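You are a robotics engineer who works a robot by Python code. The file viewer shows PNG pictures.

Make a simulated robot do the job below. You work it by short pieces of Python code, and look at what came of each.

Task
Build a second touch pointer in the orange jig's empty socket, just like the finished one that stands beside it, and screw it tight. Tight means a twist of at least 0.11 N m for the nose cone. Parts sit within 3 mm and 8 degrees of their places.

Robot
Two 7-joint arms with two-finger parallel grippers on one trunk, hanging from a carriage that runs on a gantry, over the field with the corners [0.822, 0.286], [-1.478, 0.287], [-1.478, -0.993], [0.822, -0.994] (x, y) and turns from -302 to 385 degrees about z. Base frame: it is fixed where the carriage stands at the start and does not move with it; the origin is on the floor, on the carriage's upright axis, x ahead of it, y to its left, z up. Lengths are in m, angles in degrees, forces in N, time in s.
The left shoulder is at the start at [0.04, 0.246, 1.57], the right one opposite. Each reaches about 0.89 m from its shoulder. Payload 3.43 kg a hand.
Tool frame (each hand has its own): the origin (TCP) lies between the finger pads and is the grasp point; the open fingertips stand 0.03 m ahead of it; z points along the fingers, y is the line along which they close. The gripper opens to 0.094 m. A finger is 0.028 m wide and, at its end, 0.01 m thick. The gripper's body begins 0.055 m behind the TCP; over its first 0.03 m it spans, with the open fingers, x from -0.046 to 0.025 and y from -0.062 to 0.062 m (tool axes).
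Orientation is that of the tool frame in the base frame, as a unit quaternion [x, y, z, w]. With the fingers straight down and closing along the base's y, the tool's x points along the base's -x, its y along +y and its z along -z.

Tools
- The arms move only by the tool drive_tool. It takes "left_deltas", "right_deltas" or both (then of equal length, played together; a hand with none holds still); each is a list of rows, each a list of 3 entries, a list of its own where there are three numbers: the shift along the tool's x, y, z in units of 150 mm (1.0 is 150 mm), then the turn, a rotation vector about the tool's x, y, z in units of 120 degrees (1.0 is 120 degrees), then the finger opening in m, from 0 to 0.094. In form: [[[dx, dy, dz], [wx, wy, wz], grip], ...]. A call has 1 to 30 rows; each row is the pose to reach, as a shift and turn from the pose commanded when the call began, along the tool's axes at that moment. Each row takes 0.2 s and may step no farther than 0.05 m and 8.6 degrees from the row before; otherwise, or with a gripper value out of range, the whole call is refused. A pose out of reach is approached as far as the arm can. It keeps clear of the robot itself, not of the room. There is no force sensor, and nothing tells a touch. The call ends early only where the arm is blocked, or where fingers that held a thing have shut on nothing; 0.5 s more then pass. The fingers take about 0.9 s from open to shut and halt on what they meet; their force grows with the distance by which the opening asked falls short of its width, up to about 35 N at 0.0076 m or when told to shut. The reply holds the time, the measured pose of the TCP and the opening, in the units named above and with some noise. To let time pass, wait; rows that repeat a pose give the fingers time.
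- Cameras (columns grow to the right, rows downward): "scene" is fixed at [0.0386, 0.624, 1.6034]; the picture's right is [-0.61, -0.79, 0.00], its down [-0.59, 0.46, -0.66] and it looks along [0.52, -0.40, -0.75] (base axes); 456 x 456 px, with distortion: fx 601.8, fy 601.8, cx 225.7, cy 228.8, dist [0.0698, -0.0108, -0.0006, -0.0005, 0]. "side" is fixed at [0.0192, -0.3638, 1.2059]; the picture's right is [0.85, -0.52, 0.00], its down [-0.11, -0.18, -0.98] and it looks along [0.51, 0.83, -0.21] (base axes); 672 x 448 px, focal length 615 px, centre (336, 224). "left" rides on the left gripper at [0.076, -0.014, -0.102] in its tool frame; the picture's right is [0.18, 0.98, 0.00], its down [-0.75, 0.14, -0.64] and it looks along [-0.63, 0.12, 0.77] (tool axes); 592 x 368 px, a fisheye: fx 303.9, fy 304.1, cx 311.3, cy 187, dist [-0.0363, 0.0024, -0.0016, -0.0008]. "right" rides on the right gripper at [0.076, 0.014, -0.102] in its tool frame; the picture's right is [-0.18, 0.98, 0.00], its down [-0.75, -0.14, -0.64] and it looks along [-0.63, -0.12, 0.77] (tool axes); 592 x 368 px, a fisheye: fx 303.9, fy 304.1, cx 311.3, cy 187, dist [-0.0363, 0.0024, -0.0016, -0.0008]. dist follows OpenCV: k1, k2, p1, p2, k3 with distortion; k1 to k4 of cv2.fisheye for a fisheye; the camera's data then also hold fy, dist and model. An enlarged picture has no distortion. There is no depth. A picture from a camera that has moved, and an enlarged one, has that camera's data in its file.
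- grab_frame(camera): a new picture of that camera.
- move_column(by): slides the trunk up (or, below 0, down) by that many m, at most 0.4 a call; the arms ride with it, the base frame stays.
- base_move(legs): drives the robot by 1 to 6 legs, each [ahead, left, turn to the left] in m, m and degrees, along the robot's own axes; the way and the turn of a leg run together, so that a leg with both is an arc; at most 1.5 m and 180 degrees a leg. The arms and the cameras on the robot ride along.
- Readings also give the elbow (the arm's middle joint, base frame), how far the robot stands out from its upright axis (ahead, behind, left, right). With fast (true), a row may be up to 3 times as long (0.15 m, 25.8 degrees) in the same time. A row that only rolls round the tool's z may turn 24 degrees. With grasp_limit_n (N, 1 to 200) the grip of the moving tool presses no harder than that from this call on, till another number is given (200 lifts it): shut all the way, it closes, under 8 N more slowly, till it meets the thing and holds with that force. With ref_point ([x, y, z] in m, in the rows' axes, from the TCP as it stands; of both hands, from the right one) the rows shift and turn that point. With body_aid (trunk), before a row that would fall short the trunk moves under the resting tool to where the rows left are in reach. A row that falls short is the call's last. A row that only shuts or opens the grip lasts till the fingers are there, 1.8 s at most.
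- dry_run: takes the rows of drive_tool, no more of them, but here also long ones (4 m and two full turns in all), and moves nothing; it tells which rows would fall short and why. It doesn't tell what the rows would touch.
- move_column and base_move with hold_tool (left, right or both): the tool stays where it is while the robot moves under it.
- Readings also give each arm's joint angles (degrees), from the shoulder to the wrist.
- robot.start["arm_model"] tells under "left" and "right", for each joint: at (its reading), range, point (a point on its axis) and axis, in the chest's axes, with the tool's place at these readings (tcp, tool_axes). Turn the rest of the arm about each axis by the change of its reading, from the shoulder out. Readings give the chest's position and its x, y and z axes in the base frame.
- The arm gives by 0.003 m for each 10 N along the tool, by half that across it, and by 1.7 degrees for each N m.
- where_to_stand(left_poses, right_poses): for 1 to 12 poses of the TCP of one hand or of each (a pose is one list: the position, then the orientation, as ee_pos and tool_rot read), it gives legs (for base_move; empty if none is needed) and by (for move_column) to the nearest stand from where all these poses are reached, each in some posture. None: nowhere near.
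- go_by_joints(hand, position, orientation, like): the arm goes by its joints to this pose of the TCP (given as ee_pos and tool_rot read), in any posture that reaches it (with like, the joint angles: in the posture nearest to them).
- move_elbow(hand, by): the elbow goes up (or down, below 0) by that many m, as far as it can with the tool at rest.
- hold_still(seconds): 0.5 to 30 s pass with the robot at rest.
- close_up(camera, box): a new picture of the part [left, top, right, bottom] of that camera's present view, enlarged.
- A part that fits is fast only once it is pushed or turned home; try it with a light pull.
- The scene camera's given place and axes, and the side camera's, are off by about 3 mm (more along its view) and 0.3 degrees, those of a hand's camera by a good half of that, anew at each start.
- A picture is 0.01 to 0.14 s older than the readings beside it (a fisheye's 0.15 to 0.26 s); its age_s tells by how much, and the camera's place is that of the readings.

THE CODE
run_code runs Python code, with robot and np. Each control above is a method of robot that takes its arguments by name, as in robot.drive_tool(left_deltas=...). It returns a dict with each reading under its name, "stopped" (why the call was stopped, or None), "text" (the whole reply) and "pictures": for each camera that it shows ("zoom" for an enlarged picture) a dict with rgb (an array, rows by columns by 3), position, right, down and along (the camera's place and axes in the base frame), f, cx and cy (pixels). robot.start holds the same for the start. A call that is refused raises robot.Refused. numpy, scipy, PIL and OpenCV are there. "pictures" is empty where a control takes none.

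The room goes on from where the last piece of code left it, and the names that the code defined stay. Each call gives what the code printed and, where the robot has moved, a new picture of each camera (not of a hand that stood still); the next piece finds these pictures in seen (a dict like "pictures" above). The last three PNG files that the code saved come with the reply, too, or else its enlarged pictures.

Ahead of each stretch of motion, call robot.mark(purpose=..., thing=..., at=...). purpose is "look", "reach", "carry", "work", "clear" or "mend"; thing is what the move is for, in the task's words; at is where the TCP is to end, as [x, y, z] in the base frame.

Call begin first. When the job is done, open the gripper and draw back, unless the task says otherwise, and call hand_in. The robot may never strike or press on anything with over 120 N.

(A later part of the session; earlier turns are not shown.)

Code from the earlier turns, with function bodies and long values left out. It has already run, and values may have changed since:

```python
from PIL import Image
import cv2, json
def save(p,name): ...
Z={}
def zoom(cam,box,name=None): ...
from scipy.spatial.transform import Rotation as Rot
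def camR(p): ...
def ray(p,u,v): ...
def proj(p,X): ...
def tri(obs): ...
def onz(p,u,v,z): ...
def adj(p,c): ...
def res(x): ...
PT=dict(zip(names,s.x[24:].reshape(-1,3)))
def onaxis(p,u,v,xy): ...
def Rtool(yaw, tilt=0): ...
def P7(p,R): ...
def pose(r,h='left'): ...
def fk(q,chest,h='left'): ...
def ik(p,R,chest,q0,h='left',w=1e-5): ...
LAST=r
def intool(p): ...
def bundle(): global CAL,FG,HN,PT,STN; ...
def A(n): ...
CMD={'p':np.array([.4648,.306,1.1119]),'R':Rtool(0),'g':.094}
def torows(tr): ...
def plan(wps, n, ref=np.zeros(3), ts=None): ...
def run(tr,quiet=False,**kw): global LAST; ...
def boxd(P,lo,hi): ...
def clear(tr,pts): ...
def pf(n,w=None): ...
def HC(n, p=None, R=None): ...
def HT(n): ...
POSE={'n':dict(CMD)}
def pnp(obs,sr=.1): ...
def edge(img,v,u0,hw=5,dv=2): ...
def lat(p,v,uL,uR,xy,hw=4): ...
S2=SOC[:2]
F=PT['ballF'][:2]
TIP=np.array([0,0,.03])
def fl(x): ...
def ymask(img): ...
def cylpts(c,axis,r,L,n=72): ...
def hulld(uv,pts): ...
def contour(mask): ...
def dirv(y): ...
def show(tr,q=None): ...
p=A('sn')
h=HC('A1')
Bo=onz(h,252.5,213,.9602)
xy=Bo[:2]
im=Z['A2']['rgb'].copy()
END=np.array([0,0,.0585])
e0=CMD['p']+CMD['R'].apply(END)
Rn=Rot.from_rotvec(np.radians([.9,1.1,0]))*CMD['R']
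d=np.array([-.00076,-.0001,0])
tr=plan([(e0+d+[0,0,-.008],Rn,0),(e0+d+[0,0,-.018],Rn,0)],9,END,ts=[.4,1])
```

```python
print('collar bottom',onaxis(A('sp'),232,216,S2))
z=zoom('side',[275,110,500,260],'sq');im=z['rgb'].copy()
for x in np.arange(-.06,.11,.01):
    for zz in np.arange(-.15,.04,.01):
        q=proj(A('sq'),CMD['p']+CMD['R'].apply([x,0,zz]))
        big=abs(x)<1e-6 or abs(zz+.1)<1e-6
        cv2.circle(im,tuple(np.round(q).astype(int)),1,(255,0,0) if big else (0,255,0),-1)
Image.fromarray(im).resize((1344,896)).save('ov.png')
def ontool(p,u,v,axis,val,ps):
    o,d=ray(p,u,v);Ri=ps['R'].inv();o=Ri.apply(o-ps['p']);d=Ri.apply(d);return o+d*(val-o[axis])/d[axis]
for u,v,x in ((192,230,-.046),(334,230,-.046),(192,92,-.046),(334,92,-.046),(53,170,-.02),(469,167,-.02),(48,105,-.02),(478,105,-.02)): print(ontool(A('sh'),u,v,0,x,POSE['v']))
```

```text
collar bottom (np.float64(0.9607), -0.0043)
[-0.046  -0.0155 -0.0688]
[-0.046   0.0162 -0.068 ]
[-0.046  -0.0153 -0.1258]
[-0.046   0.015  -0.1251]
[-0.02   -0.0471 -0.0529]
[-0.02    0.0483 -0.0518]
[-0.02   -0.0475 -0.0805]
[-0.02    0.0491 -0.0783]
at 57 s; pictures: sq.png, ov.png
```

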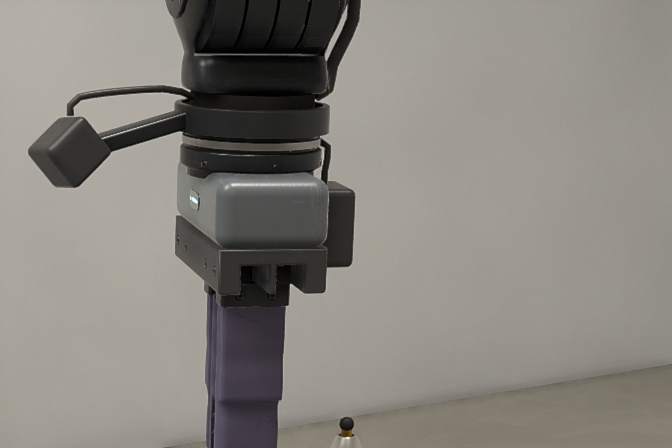

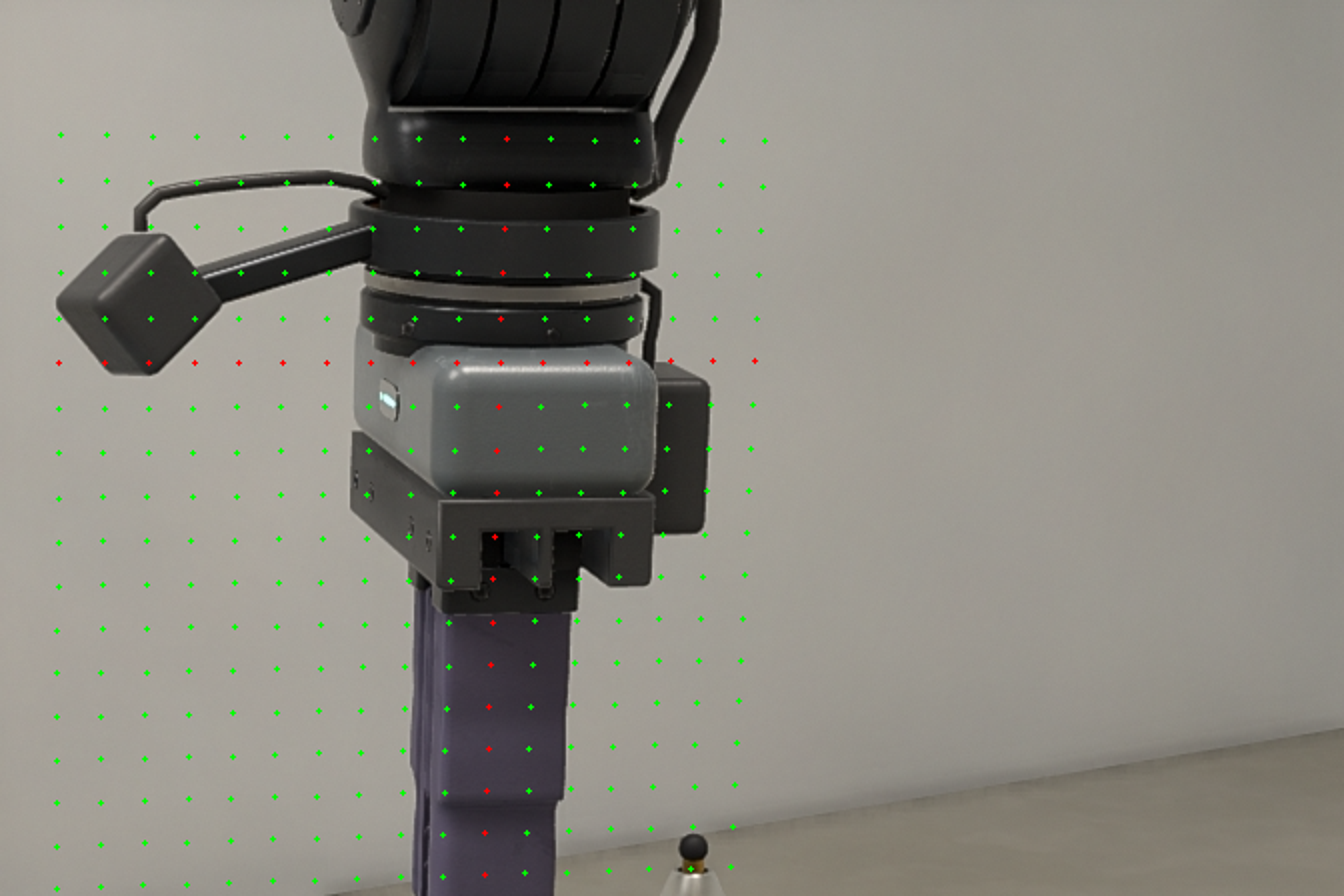

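```python
CO=PT['cone'].copy();NB=np.array([.4772,.3259])
def ptr(xy,prof): return np.vstack([cylpts(np.r_[xy,z],np.array([0,0,1.]),r,0,16) for z,r in prof])
PF=ptr(F,[(z,.0145) for z in (.87,.888)]+[(z,.0085) for z in np.arange(.89,.9625,.004)]+[(.967,.0066),(.971,.0047),(.977,.0036),(.981,.001)])
PN=ptr(NB,[(z,.0145) for z in (.87,.888)]+[(z,.0078) for z in np.arange(.89,.951,.004)]+[(.956,.005),(.962,.005),(.97,.003),(.977,.0036),(.981,.001)])
def clear2(p,R,g,pts):
    T=R.inv().apply(pts-p)
    return [boxd(T,[-.015,g/2,-.055],[.015,g/2+.016,.03]),boxd(T,[-.015,-g/2-.016,-.055],[.015,-g/2,.03]),boxd(T,[-.025,-.05,-.105],[.025,.05,-.055]),boxd(T,[-.046,-.016,-.12],[0,.016,-.06]),boxd(T,[.067,-.034,-.13],[.103,.002,-.096]),boxd(T,[-.036,-.036,-.25],[.036,.036,-.103])]
for yw in list(range(-130,-60,10))+list(range(-30,111,10)):
    print(yw,(np.array(clear2(np.r_[CO[:2],.8845],Rtool(yw),.034,np.r_[PF,PN]))*1000).round(0))
```

```text
-130 [ 12.  47.   0.  18. 106.  16.]
-120 [ 16.  44.   9.  18. 111.  12.]
-110 [ 21.  40.  16.  14. 115.  14.]
-100 [ 26.  36.  22.   7. 118.  19.]
-90 [ 30.  31.  26.   5. 120.  22.]
-80 [ 33.  26.  19.   7. 116.  21.]
-70 [ 37.  23.  11.   8. 108.  23.]
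-30 [52. 18. 12. 18. 68. 12.]
-20 [56. 14.  4. 25. 57. 14.]
-10 [59. 12.  0. 31. 45. 19.]
0 [62. 12.  1. 35. 33. 22.]
10 [63. 14.  3. 37. 20. 21.]
20 [59. 15.  4. 38.  8. 23.]
30 [55. 13.  2. 38.  1. 24.]
40 [51. 11.  0. 39.  0. 21.]
50 [47. 12.  0. 41.  0. 16.]
60 [44. 16.  9. 43.  3. 12.]
70 [40. 21. 16. 45. 13. 14.]
80 [36. 26. 22. 48.  9. 19.]
90 [31. 30. 26. 51.  5. 22.]
100 [26. 33. 19. 53.  4. 21.]
110 [23. 37. 11. 52.  4. 23.]
at 57 s; pictures: none, as the robot has not moved
```

```python
robot.mark(purpose='clear',thing='ball-ended tip',at=fl(CMD['p']+[0,0,.03]))
pu=CMD['p']+[0,0,.0015]
run([(pu,CMD['R'],0.0),(pu,CMD['R'],.03)])
t0=CMD['p']+CMD['R'].apply(TIP);Rc=Rtool(72)
tr=plan([(t0+[0,0,.027],Rtool(-16),.034),([.50,.385,.995],Rtool(35),.034),(np.r_[CO[:2]+[.003,.016],.94],Rtool(70),.034),(np.r_[CO[:2]+[0.0005,.005],.885],Rc,.034)],24,TIP,ts=[.16,.48,.76,1])
print((np.array([min(clear2(p,R,g,np.r_[PF,PN])) for p,R,g in tr])*1000).round(0))
d=robot.dry_run(left_deltas=torows(tr))['text'];print(d)
if d.startswith('every'):
    robot.mark(purpose='reach',thing='nose cone',at=fl(np.r_[CO[:2],.8845]))
    run(tr);POSE['C']=dict(CMD)
    zoom('side',[300,245,440,338],'sr');zoom('left',[255,65,365,185],'C1');zoom('scene',[120,225,220,325],'ck')
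    print(proj(HC('C1'),CO));pf('sr')
```

```text
t 57.6 stopped None cmd [0.4765 0.3253 1.0007] err mm [ 0.2436 -0.2826 -1.182 ] deg [-0.21  0.17  0.08] w 0.0298 [-5.6, 52.5, -30.6, 106.9, -67.4, -46.5, 86.7] [0.2208, 0.0015, 1.5701]
[11. 11. 12. 16. 20. 23. 20. 16. 16. 20. 32. 37. 34. 34. 36. 41. 43. 42. 41. 35. 31. 27. 24. 24.]
every row is in reach
Traceback (most recent call last):
  File "code46", line 11, in <module>
    run(tr);POSE['C']=dict(CMD)
    ~~~^^^^
  File "code17", line 22, in run
    r=robot.drive_tool(left_deltas=torows(tr),**kw);LAST=r
Refused: row 9 steps farther than a row can; nothing moved
at 58 s; pictures: scene, left, side
```

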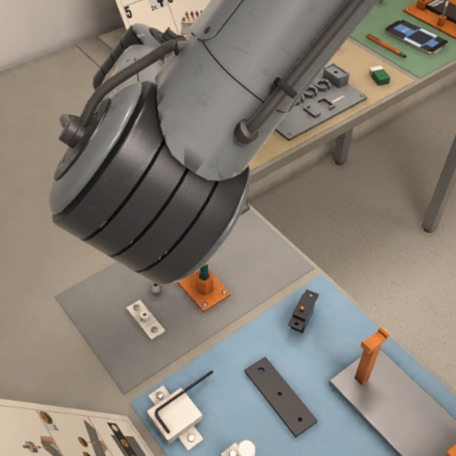

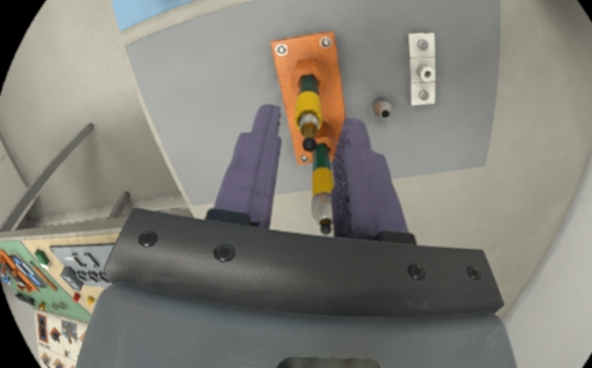

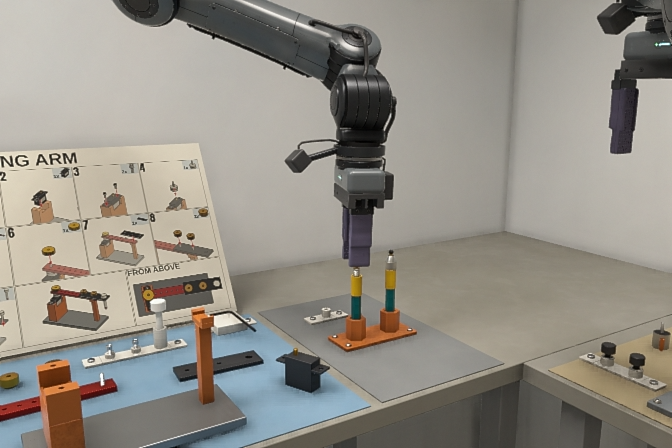

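```python
def steps(tr):
    a=[(CMD['p'],CMD['R'],0)]+tr
    return max(np.linalg.norm(a[i+1][0]-a[i][0]) for i in range(len(tr))),max(np.degrees((a[i+1][1]*a[i][1].inv()).magnitude()) for i in range(len(tr)))
tr=plan([(t0+[0,0,.027],Rtool(-14),.034),([.50,.385,.997],Rtool(35),.034),(np.r_[CO[:2]+[.003,.016],.94],Rtool(70),.034),(np.r_[CO[:2]+[0.0005,.005],.885],Rc,.034)],27,TIP,ts=[.15,.49,.78,1])
print(steps(tr),(np.array([min(clear2(p,R,g,np.r_[PF,PN])) for p,R,g in tr])*1000).round(0))
d=robot.dry_run(left_deltas=torows(tr))['text'];print(d)
if d.startswith('every'):
    robot.mark(purpose='reach',thing='nose cone',at=fl(np.r_[CO[:2],.8845]))
    run(tr);POSE['C']=dict(CMD)
    zoom('side',[300,245,440,338],'sr');zoom('left',[255,65,365,185],'C1');zoom('scene',[120,225,220,325],'ck')
    print(proj(HC('C1'),CO));pf('sr')
```

```text
(np.float64(0.013432875012388837), np.float64(8.515121891225656)) [11. 11. 12. 14. 19. 22. 23. 19. 17. 17. 18. 27. 37. 38. 35. 35. 35. 40. 43. 43. 41. 38. 33. 30. 26. 24. 24.]
every row is in reach
t 63.4 stopped None cmd [0.5191 0.3902 0.915 ] err mm [-0.4776  1.2328  1.6   ] deg [-0.16  0.03 -0.07] w 0.0327 [-7.3, 40.8, -18.3, 81.5, -53.1, -43.9, 143.2] [0.2208, 0.0015, 1.5702]
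[288.5594 267.9858]
sr sx,sy -1 -1 [306.8967 255.9606]
sr sx,sy 1 -1 [330.8625 283.5883]
sr sx,sy -1 1 [205.1206 264.2458]
sr sx,sy 1 1 [226.4472 292.3385]
at 63 s; pictures: scene, left, side, sr.png, C1.png, ck.png
```

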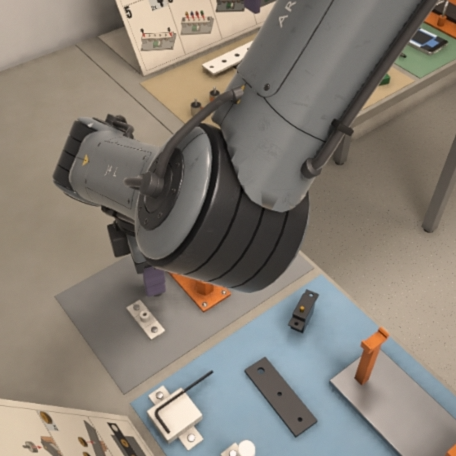

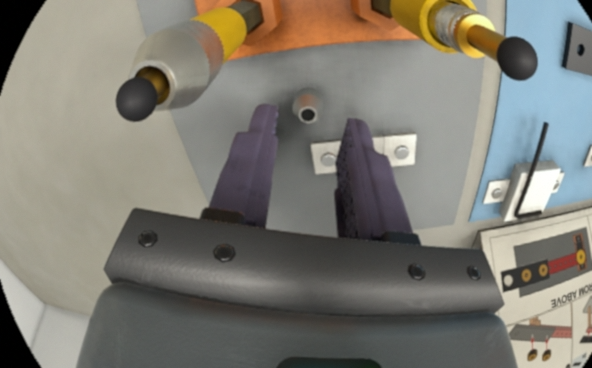

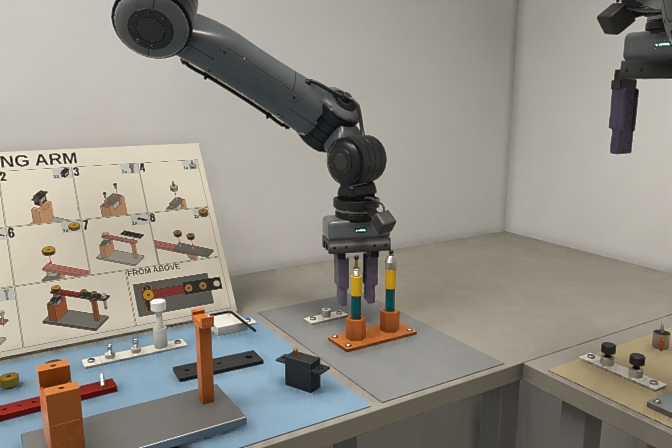

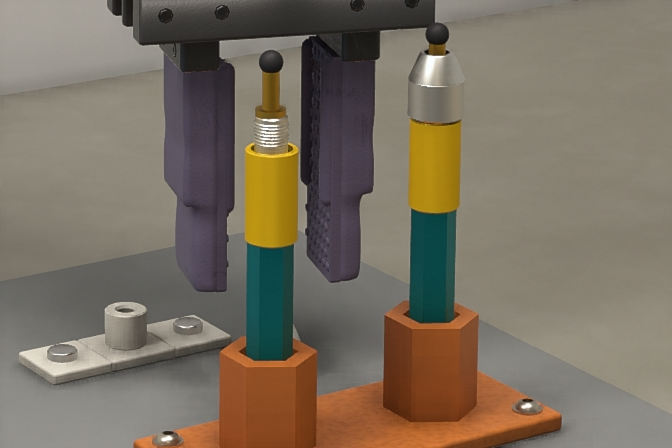

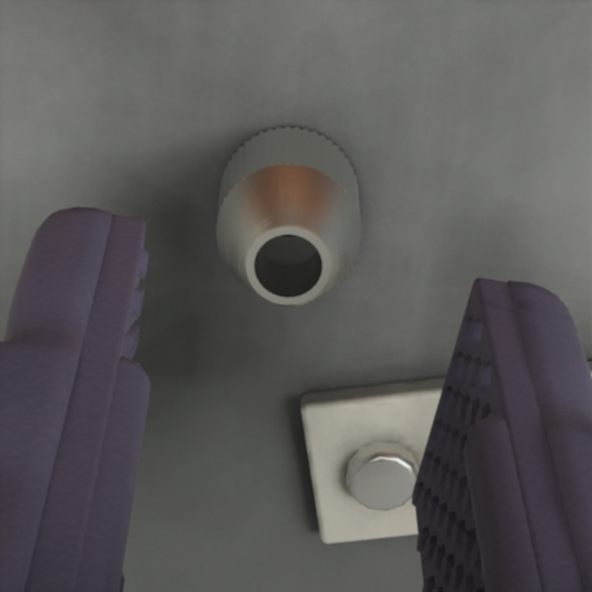

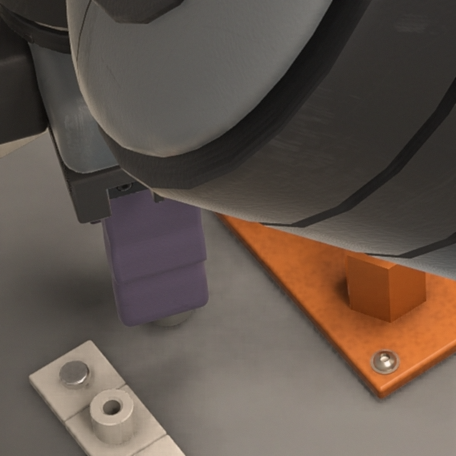

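```python
print('new ball',onaxis(A('sr'),271,61,S2),'finished',onaxis(A('sr'),437,33,F))
Z['C2']=seen['left']
x=pnp([('C1','cone',288.5,265.5),('C1','w2',382,481),('C2','ballF',136.5,99),('C2','w1',402,152)])
B=onz(HC('C1'),288.5,265.5,CO[2]-x[2]);print(B,CMD['R'].inv().apply(B-CMD['p']))
print(onz(HC('C2'),516.5,58,.9771-x[2]))
```

```text
new ball (np.float64(0.9772), 0.0003) finished (np.float64(0.9772), -0.0)
offset mm [-0.074   0.1909  0.5229] deg [-0.0282  0.0107  0.0116] res [-0.8 -0.9  0.8  0.4  0.4  0.5  0.   1.8 -0.3  0.1  0.1]
[0.5186 0.3851 0.8716] [ 0.005  -0.0011  0.0434]
[0.4771 0.3254 0.9766]
at 63 s; pictures: none, as the robot has not moved
```

```python
tgt=np.r_[B[:2],.8843]
tr=plan([(tgt,CMD['R'],.028)],8)
print((np.array([min(clear2(p,R,g,np.r_[PF,PN])) for p,R,g in tr])*1000).round(0))
tr+=[(tgt,CMD['R'],.028),(tgt,CMD['R'],0.0)]
run(tr,grasp_limit_n=20);POSE['D']=dict(CMD)
zoom('side',[300,225,440,335],'ss');zoom('left',[265,105,355,195],'D1')
print(proj(HC('D1'),B))
```

```text
[23. 22. 21. 20. 17. 15. 13. 13.]
t 66.5 stopped None cmd [0.5186 0.3851 0.8843] err mm [ 0.8186  0.8783 -0.1   ] deg [-0.16  0.03 -0.07] w 0.0159 [-5.3, 38.2, -21.4, 75.2, -47.2, -42.5, 137.7] [0.2208, 0.0015, 1.5702]
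[285.2731 337.9108]
at 67 s; pictures: scene, left, side, ss.png, D1.png
```

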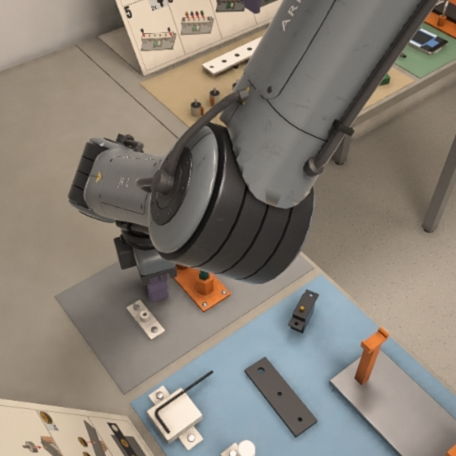

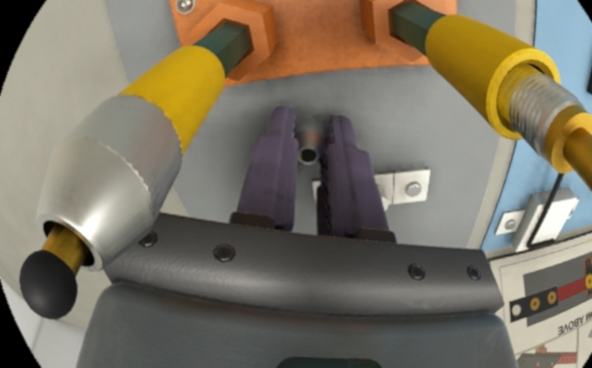

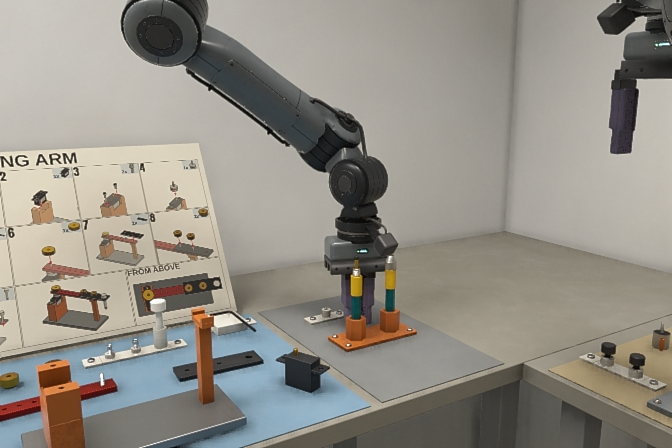

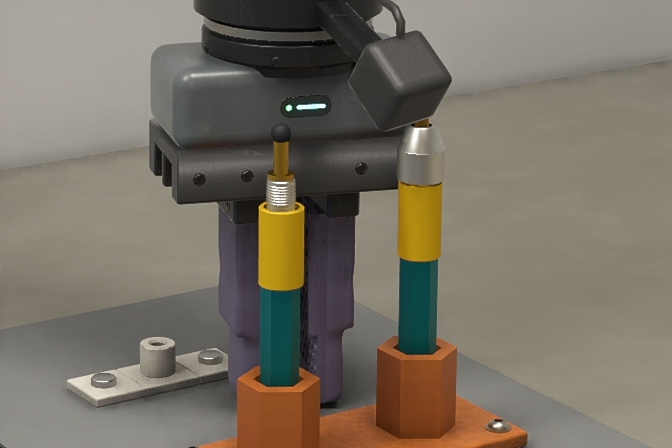

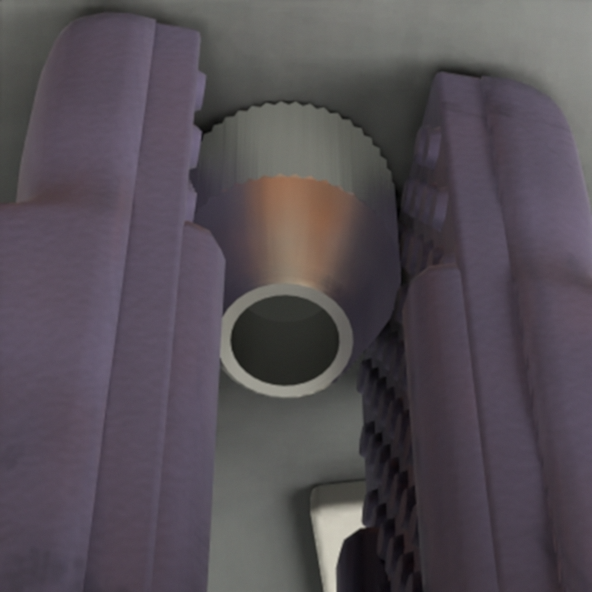

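```python
CB=np.array([0,0,.0328]);b0=CMD['p']+CMD['R'].apply(CB)
hov=np.array([.4768,.3255,.988]);Rh=Rtool(55)
tr=plan([(b0+[.001,.006,.05],Rc,0),(b0+[-.004,0,.13],Rtool(65),0),(hov+[.004,.008,.015],Rtool(56),0),(hov,Rh,0)],22,CB,ts=[.25,.56,.86,1])
print(steps(tr),(np.array([min(clear2(p,R,.017,np.r_[PF,PN])) for p,R,g in tr])*1000).round(0))
d=robot.dry_run(left_deltas=torows(tr))['text'];print(d)
if d.startswith('every'):
    robot.mark(purpose='carry',thing='nose cone over the tip onto the thread',at=fl(tr[-1][0]-[0,0,.033]))
    run(tr);POSE['E']=dict(CMD)
    zoom('side',[317,230,407,290],'st');zoom('left',[265,75,360,175],'E1');zoom('scene',[165,190,241,266],'cl')
    print(LAST['text'])
```

```text
(np.float64(0.01840655854600734), np.float64(2.168003238656576)) [13. 14. 16. 20. 22. 27. 31. 34. 33. 32. 32. 33. 31. 30. 27. 25. 26. 23. 19. 15. 13. 12.]
every row is in reach
t 71.3 stopped None cmd [0.4768 0.3255 1.0208] err mm [-1.   2.3  0.5] deg [ 0.05 -0.1   0.03] w 0.0159 [-10.4, 51.0, -22.2, 110.8, -72.0, -47.9, 162.1] [0.2208, 0.0015, 1.5701]
clock: 71.3
left_ee_pos: [0.4758, 0.3278, 1.0213]
left_tool_rot: [-0.462, 0.887, 0.0, 0.001]
left_width: 0.0159
left_joint angles: [-10.4, 51.0, -22.2, 110.8, -72.0, -47.9, 162.1]
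left_elbow: [0.2474, 0.5015, 1.3413]
right_ee_pos: [0.6826, 0.0243, 1.1623]
right_tool_rot: [0.001, 1.0, -0.001, 0.0]
right_width: 0.0941
right_joint angles: [22.1, -7.2, -41.3, 86.7, 27.8, -110.1, 14.6]
right_elbow: [0.4082, -0.1853, 1.2659]
left joints allow a turn about the tool's z of: [350.0, -20.0]
trunk travel left (down, up): [-0.722, 0.059]
robot x, y, heading: [0.2212, 0.0021, 0.1]
stands out: [0.51, 0.094, 0.586, 0.31]
chest position: [0.2208, 0.0015, 1.5701]
chest axes: [[1.0, 0.0, 0.0], [0.0, 1.0, 0.0], [0.0, 0.0, 1.0]]
at 71 s; pictures: scene, left, side, st.png, E1.png, cl.png
```

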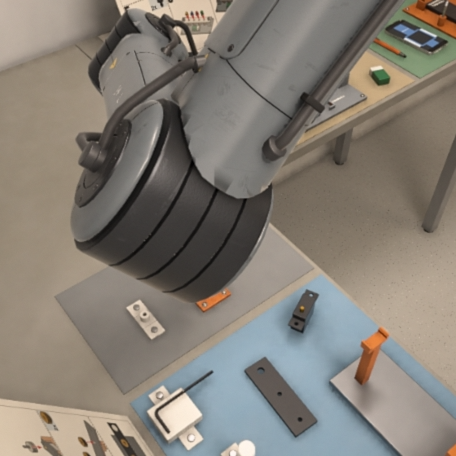

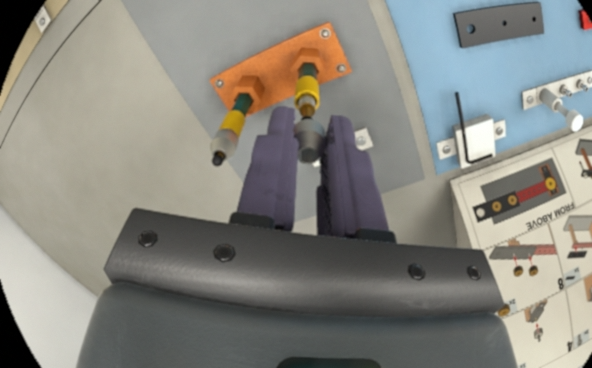

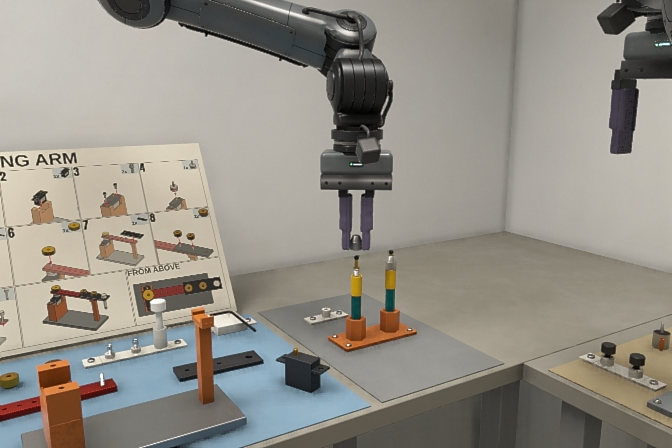

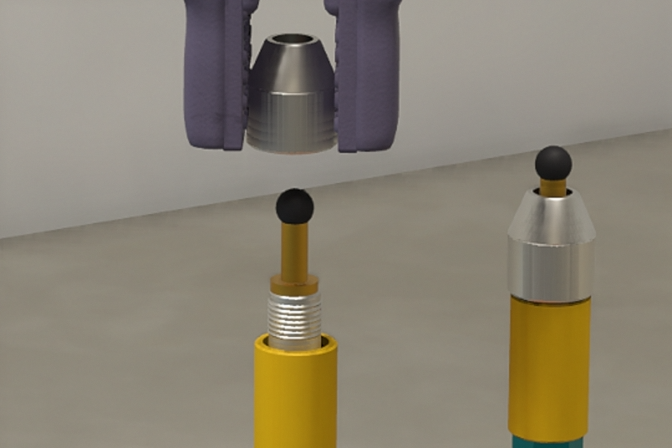

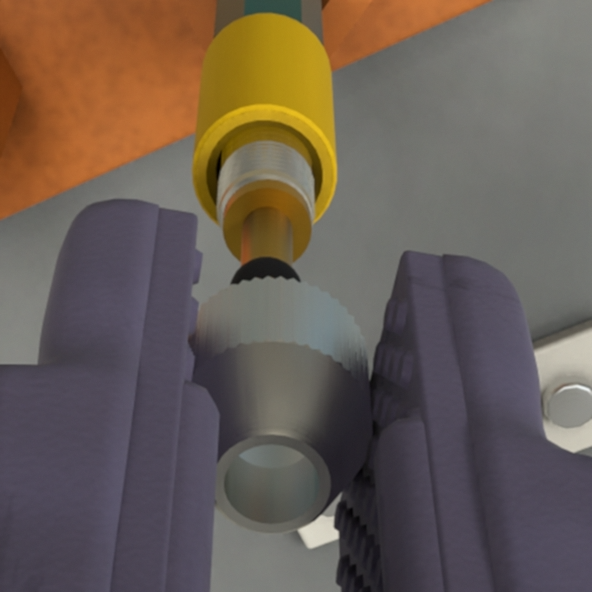

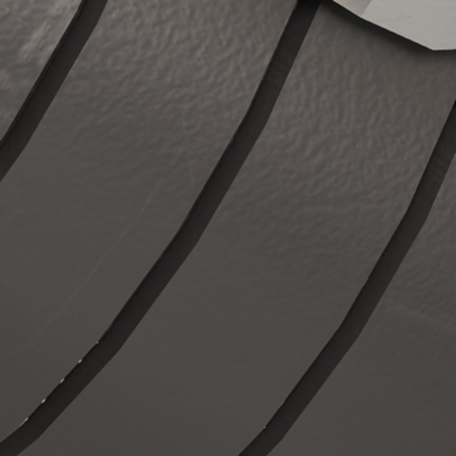

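```python
p=A('st')
print('cone top',onaxis(p,293,39,S2),'ball',onaxis(p,295,207,S2),'collar top',onaxis(p,294.7,280,S2),'sleeve top',onaxis(p,296.3,344,S2))
for v,l,r in ((60,258,328),(207,276,314),(250,282,308),(285,270,319),(400,254,337)): lat(p,v,l,r,S2)
zoom('left',[283,75,338,130],'E2')
h=HC('E1')
zt=onaxis(p,293,39,S2)[0];dz=zt-(CMD['p'][2]-.0127);print('dz',dz)
print('cone top',onz(h,273,483,zt-dz))
im=Z['E2']['rgb'].copy();xy=onz(h,273,483,zt-dz)[:2]
for zc,rr in ((.9628,.0045),(.9508,.00775),(.9228,.00775),(zt-.02,.0085)):
    for q in proj(HC('E2'),cylpts(np.r_[xy,zc-dz],np.array([0,0,1.]),rr,0.0,36)): cv2.circle(im,tuple(np.round(q).astype(int)),1,(255,0,0),-1)
c=proj(HC('E2'),np.r_[xy,.9772-dz]);rr=.00355*Z['E2']['f']/((np.r_[xy,.9772-dz]-h['position'])@h['along'])
for t in np.arange(0,6.28,.2): cv2.circle(im,tuple(np.round(c+rr*np.array([np.cos(t),np.sin(t)])).astype(int)),1,(0,255,0),-1)
Image.fromarray(im).save('ov.png');print(rr/3.55,'px per mm')
```

```text
cone top (np.float64(1.0092), -0.0002) ball (np.float64(0.977), 0.0004) collar top (np.float64(0.9628), 0.0004) sleeve top (np.float64(0.9503), 0.0008)
v=60 L=255.1 R=328.8 z=1.0052 off=-0.38mm width=13.64 dir=[ 0.8382 -0.5453]
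v=207 L=275.5 R=313.3 z=0.9770 off=0.25mm width=7.05 dir=[ 0.8357 -0.5493]
v=250 L=280.9 R=307.3 z=0.9686 off=0.26mm width=4.94 dir=[ 0.835  -0.5503]
v=285 L=270.0 R=317.6 z=0.9618 off=0.24mm width=8.91 dir=[ 0.8363 -0.5483]
v=400 L=253.7 R=336.5 z=0.9393 off=0.62mm width=15.58 dir=[ 0.8382 -0.5453]
dz 0.001100000000000101
cone top [0.4768 0.3257 1.0081]
13.66853520016404 px per mm
at 71 s; pictures: E2.png, ov.png
```

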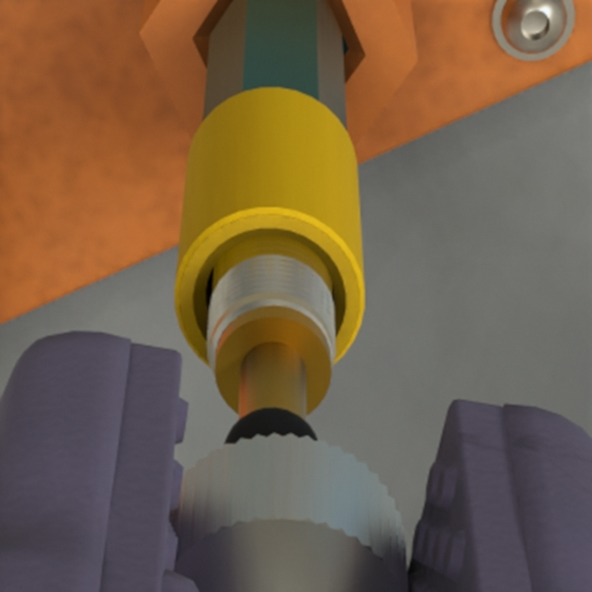

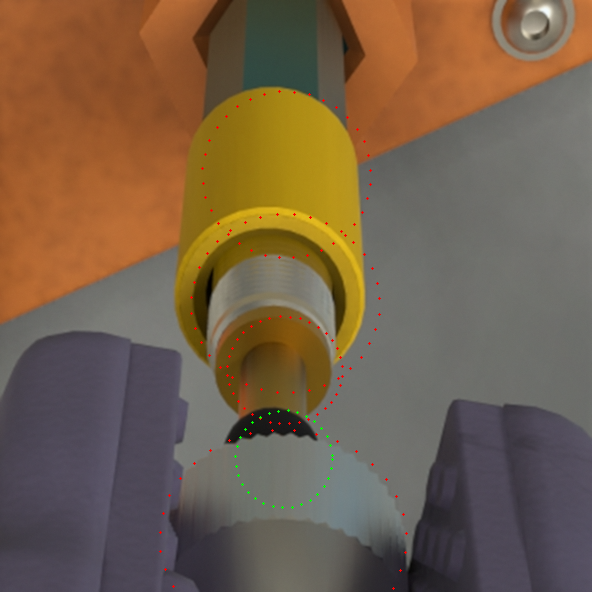

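```python
pc0=CMD['p']+CMD['R'].apply([.00035,-.00075,0])
run(plan([(pc0+[0,0,-.007],CMD['R'],0),(pc0+[0,0,-.0235],CMD['R'],0)],9,ts=[.33,1]));POSE['F']=dict(CMD)
zoom('side',[322,240,412,300],'su');zoom('left',[265,85,355,175],'F1')
```

```text
t 73.3 stopped None cmd [0.4772 0.3248 0.9973] err mm [-0.1136  0.5169 -0.5   ] deg [ 0.26  0.   -0.08] w 0.0159 [-10.7, 49.3, -23.7, 106.8, -66.4, -48.7, 156.1] [0.2207, 0.0015, 1.5701]
at 73 s; pictures: scene, left, side, su.png, F1.png
```

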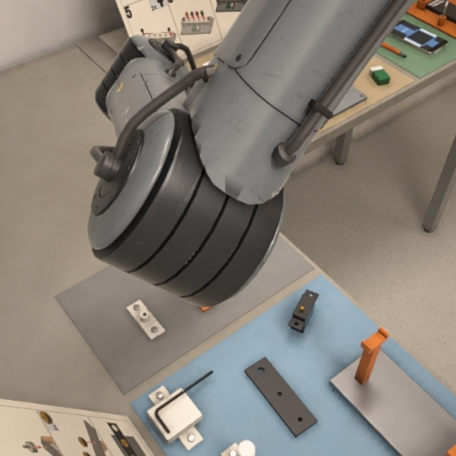

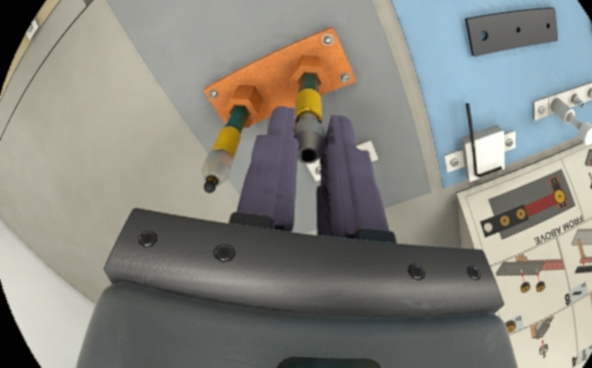

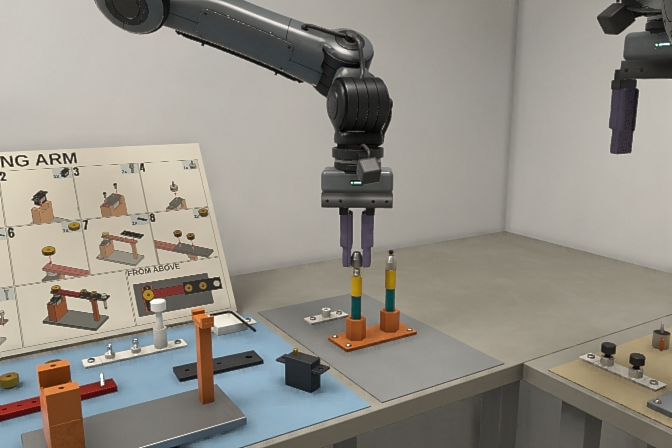

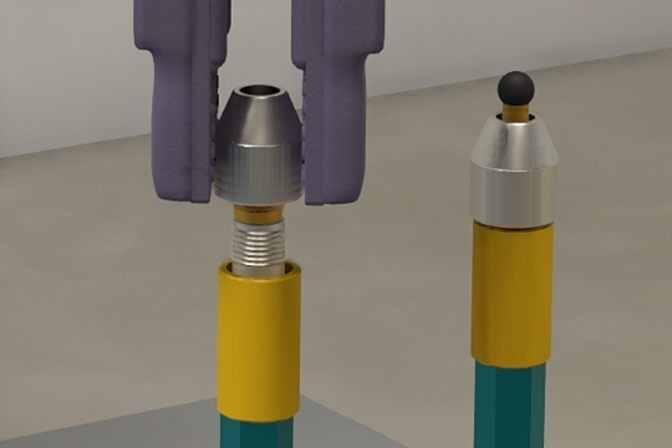

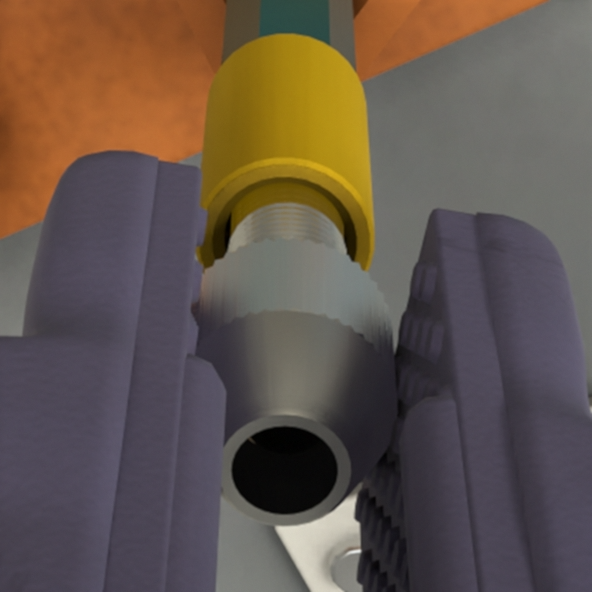

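```python
p=A('su');print('cone top',onaxis(p,259.5,90,S2),'cmd-based',CMD['p'][2]-.0127,'finished top',onaxis(p,516,117,F))
TM=Z['su']['rgb'][120:185,228:292].copy();TF=Z['su']['rgb'][30:210,305:390].copy();z_su=CMD['p'][2];ztop_su=onaxis(p,259.5,90,S2)[0]
def match(img,T,u0,v0):
    sub=img[max(0,v0-20):v0+T.shape[0]+110,u0-15:u0+T.shape[1]+15]
    r=cv2.matchTemplate(sub,T,cv2.TM_CCOEFF_NORMED);i,j=np.unravel_index(r.argmax(),r.shape)
    di=.5*(r[i-1,j]-r[i+1,j])/(r[i-1,j]-2*r[i,j]+r[i+1,j])
    return j-15,round(i+di-20,1),round(float(r.max()),2)
pc0=CMD['p']+CMD['R'].apply([0,.0003,0])
run(plan([(pc0+[0,0,-.008],CMD['R'],0)],6))
z=zoom('side',[322,240,412,300],'sv');zoom('left',[265,85,355,175],'F2')
print('cone',match(z['rgb'],TM,228,120),'finger',match(z['rgb'],TF,305,30),'px per mm',(proj(p,np.r_[S2,.965])-proj(p,np.r_[S2,.966])))
```

```text
cone top (np.float64(0.9851), 0.0007) cmd-based 0.9845999999999999 finished top (np.float64(0.9713), 0.0002)
t 74.8 stopped None cmd [0.477  0.325  0.9893] err mm [-0.0679  0.5448 -1.1   ] deg [ 0.05 -0.1   0.03] w 0.0159 [-10.8, 48.8, -24.3, 105.4, -64.3, -48.7, 154.0] [0.2208, 0.0015, 1.5701]
cone (np.int64(1), np.float64(40.8), 0.98) finger (np.int64(1), np.float64(41.0), 0.98) px per mm [-0.0337  5.1442]
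at 75 s; pictures: scene, left, side, sv.png, F2.png
```

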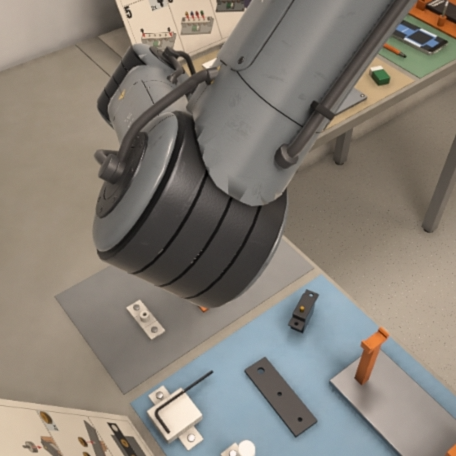

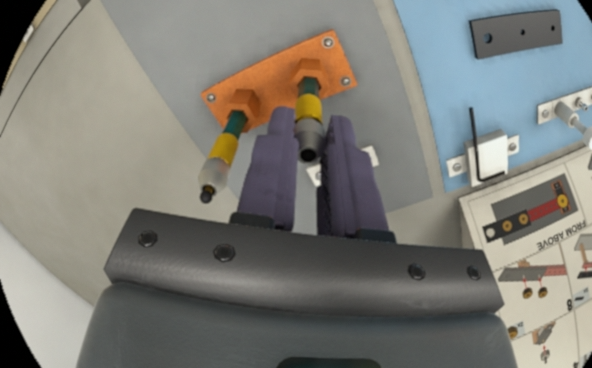

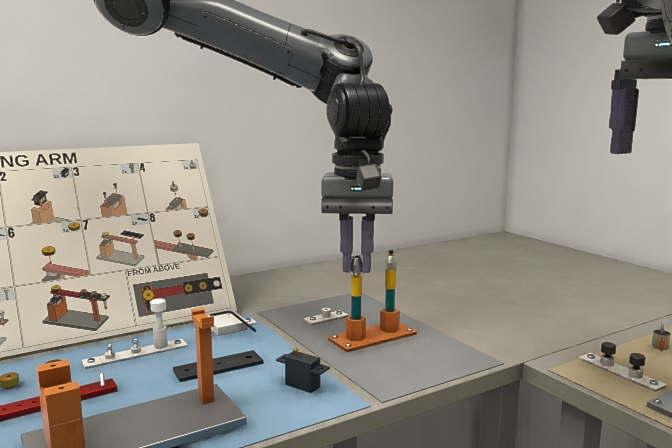

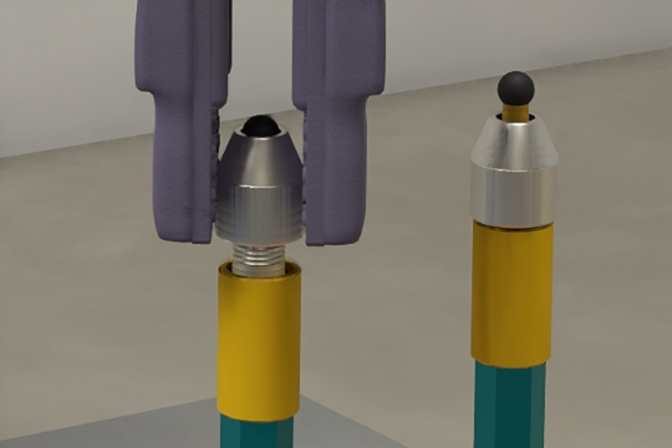

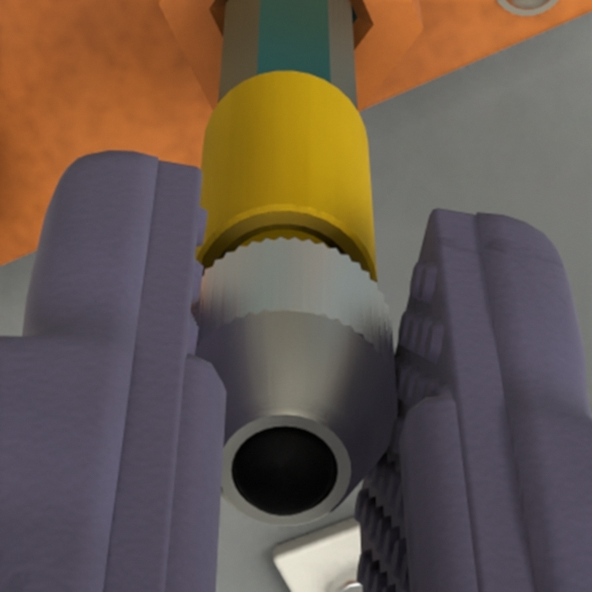

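```python
pc0=CMD['p']+CMD['R'].apply([0,.0003,0])
run(plan([(pc0+[0,0,-.0045],CMD['R'],0)],4))
z=zoom('side',[322,240,412,300],'sw');zoom('left',[265,85,355,175],'F3')
mc=match(z['rgb'],TM,228,120);print('cone',mc,'finger',match(z['rgb'],TF,305,30),'top',ztop_su-mc[1]/5144,'free would be',ztop_su+CMD['p'][2]-z_su)
```

```text
t 75.6 stopped None cmd [0.4767 0.3251 0.9848] err mm [0.4779 1.5727 1.6   ] deg [-0.05 -0.15  0.03] w 0.0159 [-11.1, 48.8, -24.4, 105.0, -63.3, -48.6, 153.0] [0.2209, 0.0016, 1.5702]
cone (np.int64(-2), np.float64(55.0), 0.99) finger (np.int64(-3), np.float64(55.0), 0.98) top 0.974407931570762 free would be 0.9726
at 76 s; pictures: scene, side, sw.png, F3.png
```

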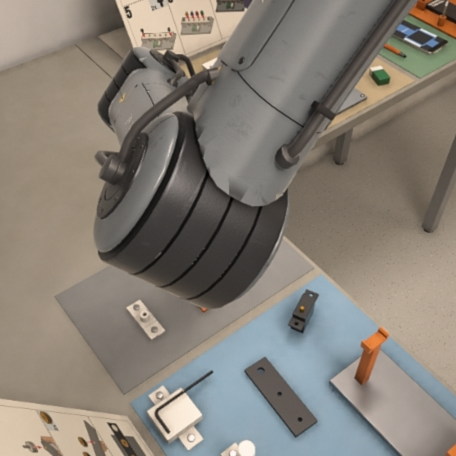

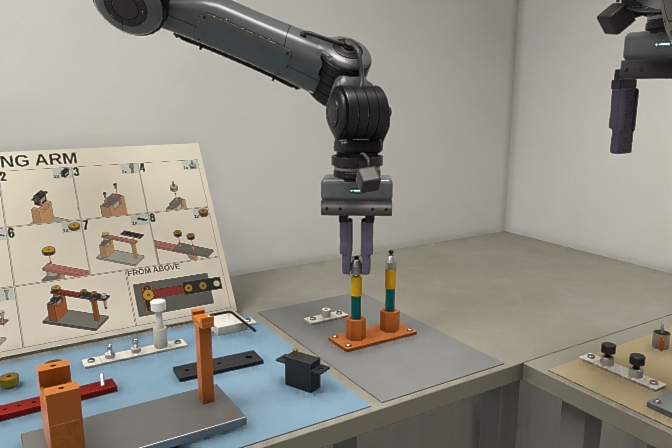

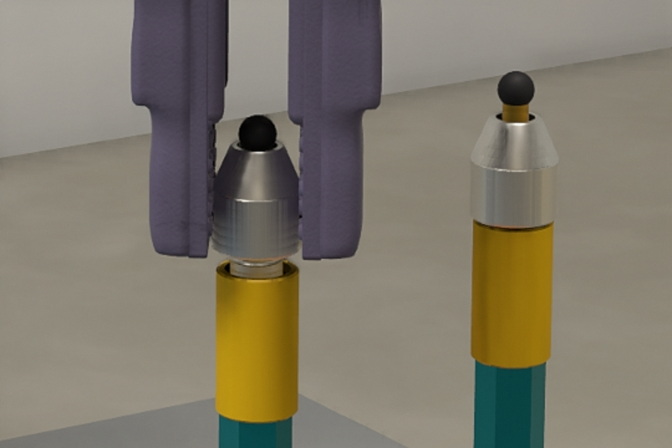

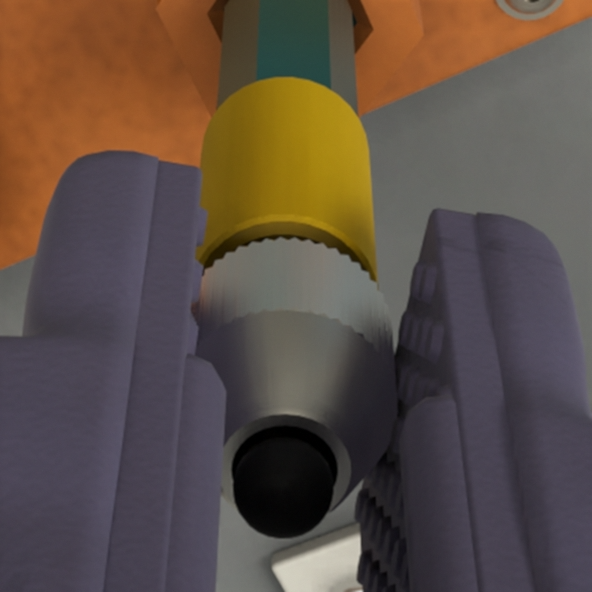

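```python
def roll(deg,n,dz=0,g=None,**kw):
    global LAST
    g=CMD['g'] if g is None else g
    u=(np.arange(n)+.5)/n;v=np.minimum(1,np.minimum(u,1-u)/.15);sv=np.cumsum(v)/v.sum()
    rows=[[[0.,0.,float(dz*s/.15)],[0.,0.,float(deg*s/120)],float(g)] for s in sv]
    r=robot.drive_tool(left_deltas=rows,**kw);LAST=r
    CMD['p']=CMD['p']+CMD['R'].apply([0,0,dz]);CMD['R']=CMD['R']*Rot.from_euler('z',deg,degrees=True);CMD['g']=g
    p,R=pose(r)
    print('t',r['clock'],'stopped',r['stopped'],'cmd',CMD['p'],'err mm',(p-CMD['p'])*1000,'deg',np.degrees((R*CMD['R'].inv()).as_rotvec()).round(2),'w',r['left_width'],r['left_joint angles'])
    if r['stopped']: print(r['text'])
    return r
def look(sn,hn):
    z=zoom('side',[322,240,412,300],sn);zoom('left',[265,85,355,175],hn)
    mc=match(z['rgb'],TM,228,120);print('cone',mc,'top',round(ztop_su-mc[1]/5144,5),'free would be',round(ztop_su+CMD['p'][2]-z_su,5))
robot.mark(purpose='work',thing='nose cone: screw it tight',at=fl(CMD['p']-[0,0,.002]))
try: roll(180,12,.0004)
except robot.Refused as ex:
    print(ex);roll(180,12)
look('sx','G1')
```

```text
t 78.4 stopped None cmd [0.4767 0.3251 0.9844] err mm [1.1779 0.9727 1.1   ] deg [-0.1  -0.05  0.38] w 0.0159 [11.4, 61.2, -58.5, 106.2, -52.6, -38.9, -14.0]
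cone (np.int64(1), np.float64(56.8), 0.97) top 0.97406 free would be 0.9722
at 78 s; pictures: scene, left, side, sx.png, G1.png
```

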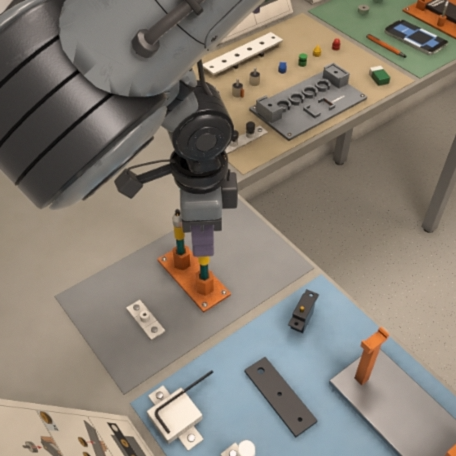

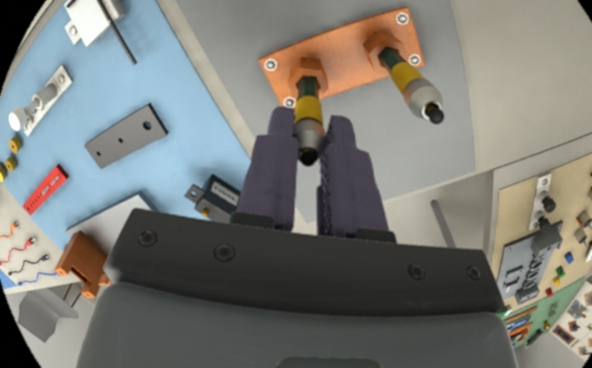

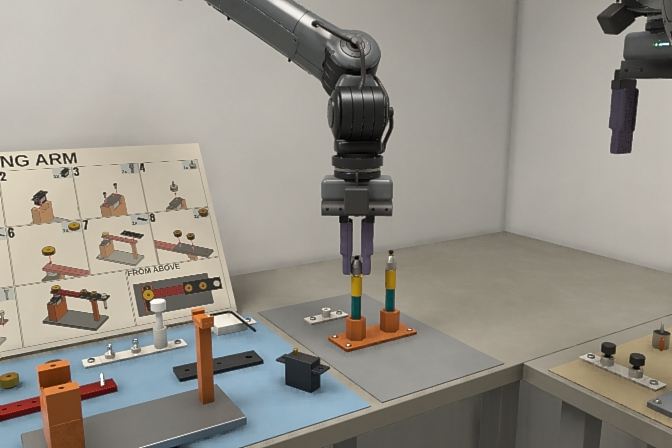

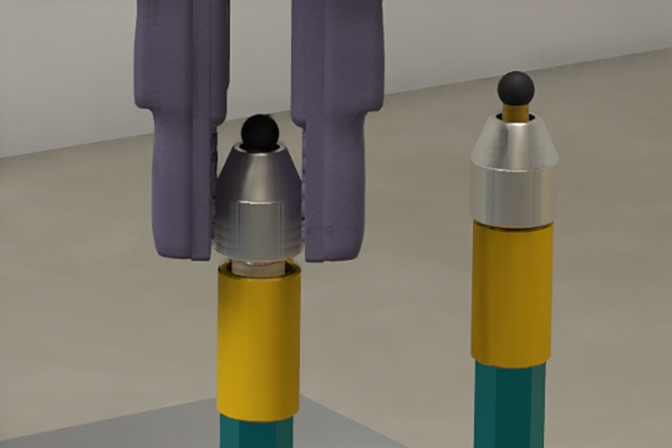

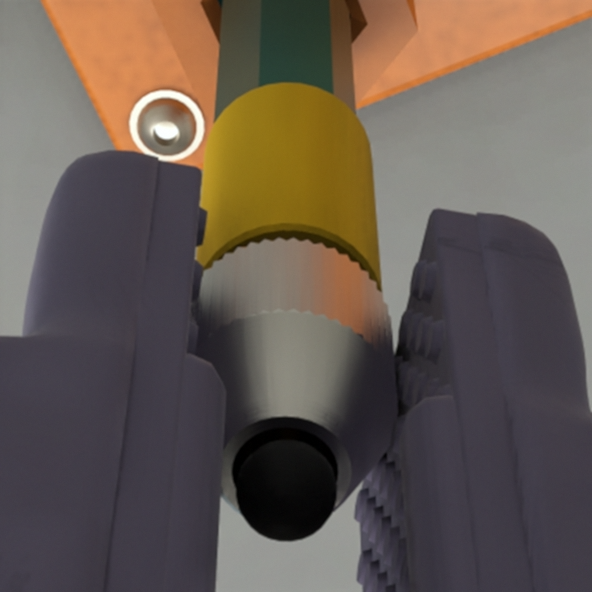

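```python
print([l for l in LAST['text'].split('\n') if 'allow' in l or 'elbow' in l])
roll(150,9,.0001)
look('sy','G2');print([l for l in LAST['text'].split('\n') if 'allow' in l or 'elbow' in l])
```

```text
['left_elbow: [0.3162, 0.5305, 1.3897]', 'right_elbow: [0.4082, -0.1853, 1.2659]', "left joints allow a turn about the tool's z of: [170.0, -350.0]"]
t 80.5 stopped None cmd [0.4767 0.3251 0.9843] err mm [1.0779 0.9727 0.8   ] deg [-0.08 -0.08 -0.11] w 0.0159 [28.3, 63.5, -80.5, 106.8, -46.9, -35.4, -158.6]
cone (np.int64(10), np.float64(59.1), 0.73) top 0.97361 free would be 0.9721
['left_elbow: [0.3515, 0.5321, 1.4172]', 'right_elbow: [0.4082, -0.1853, 1.2659]', "left joints allow a turn about the tool's z of: [20.0, -360.0]"]
at 80 s; pictures: scene, left, side, sy.png, G2.png
```

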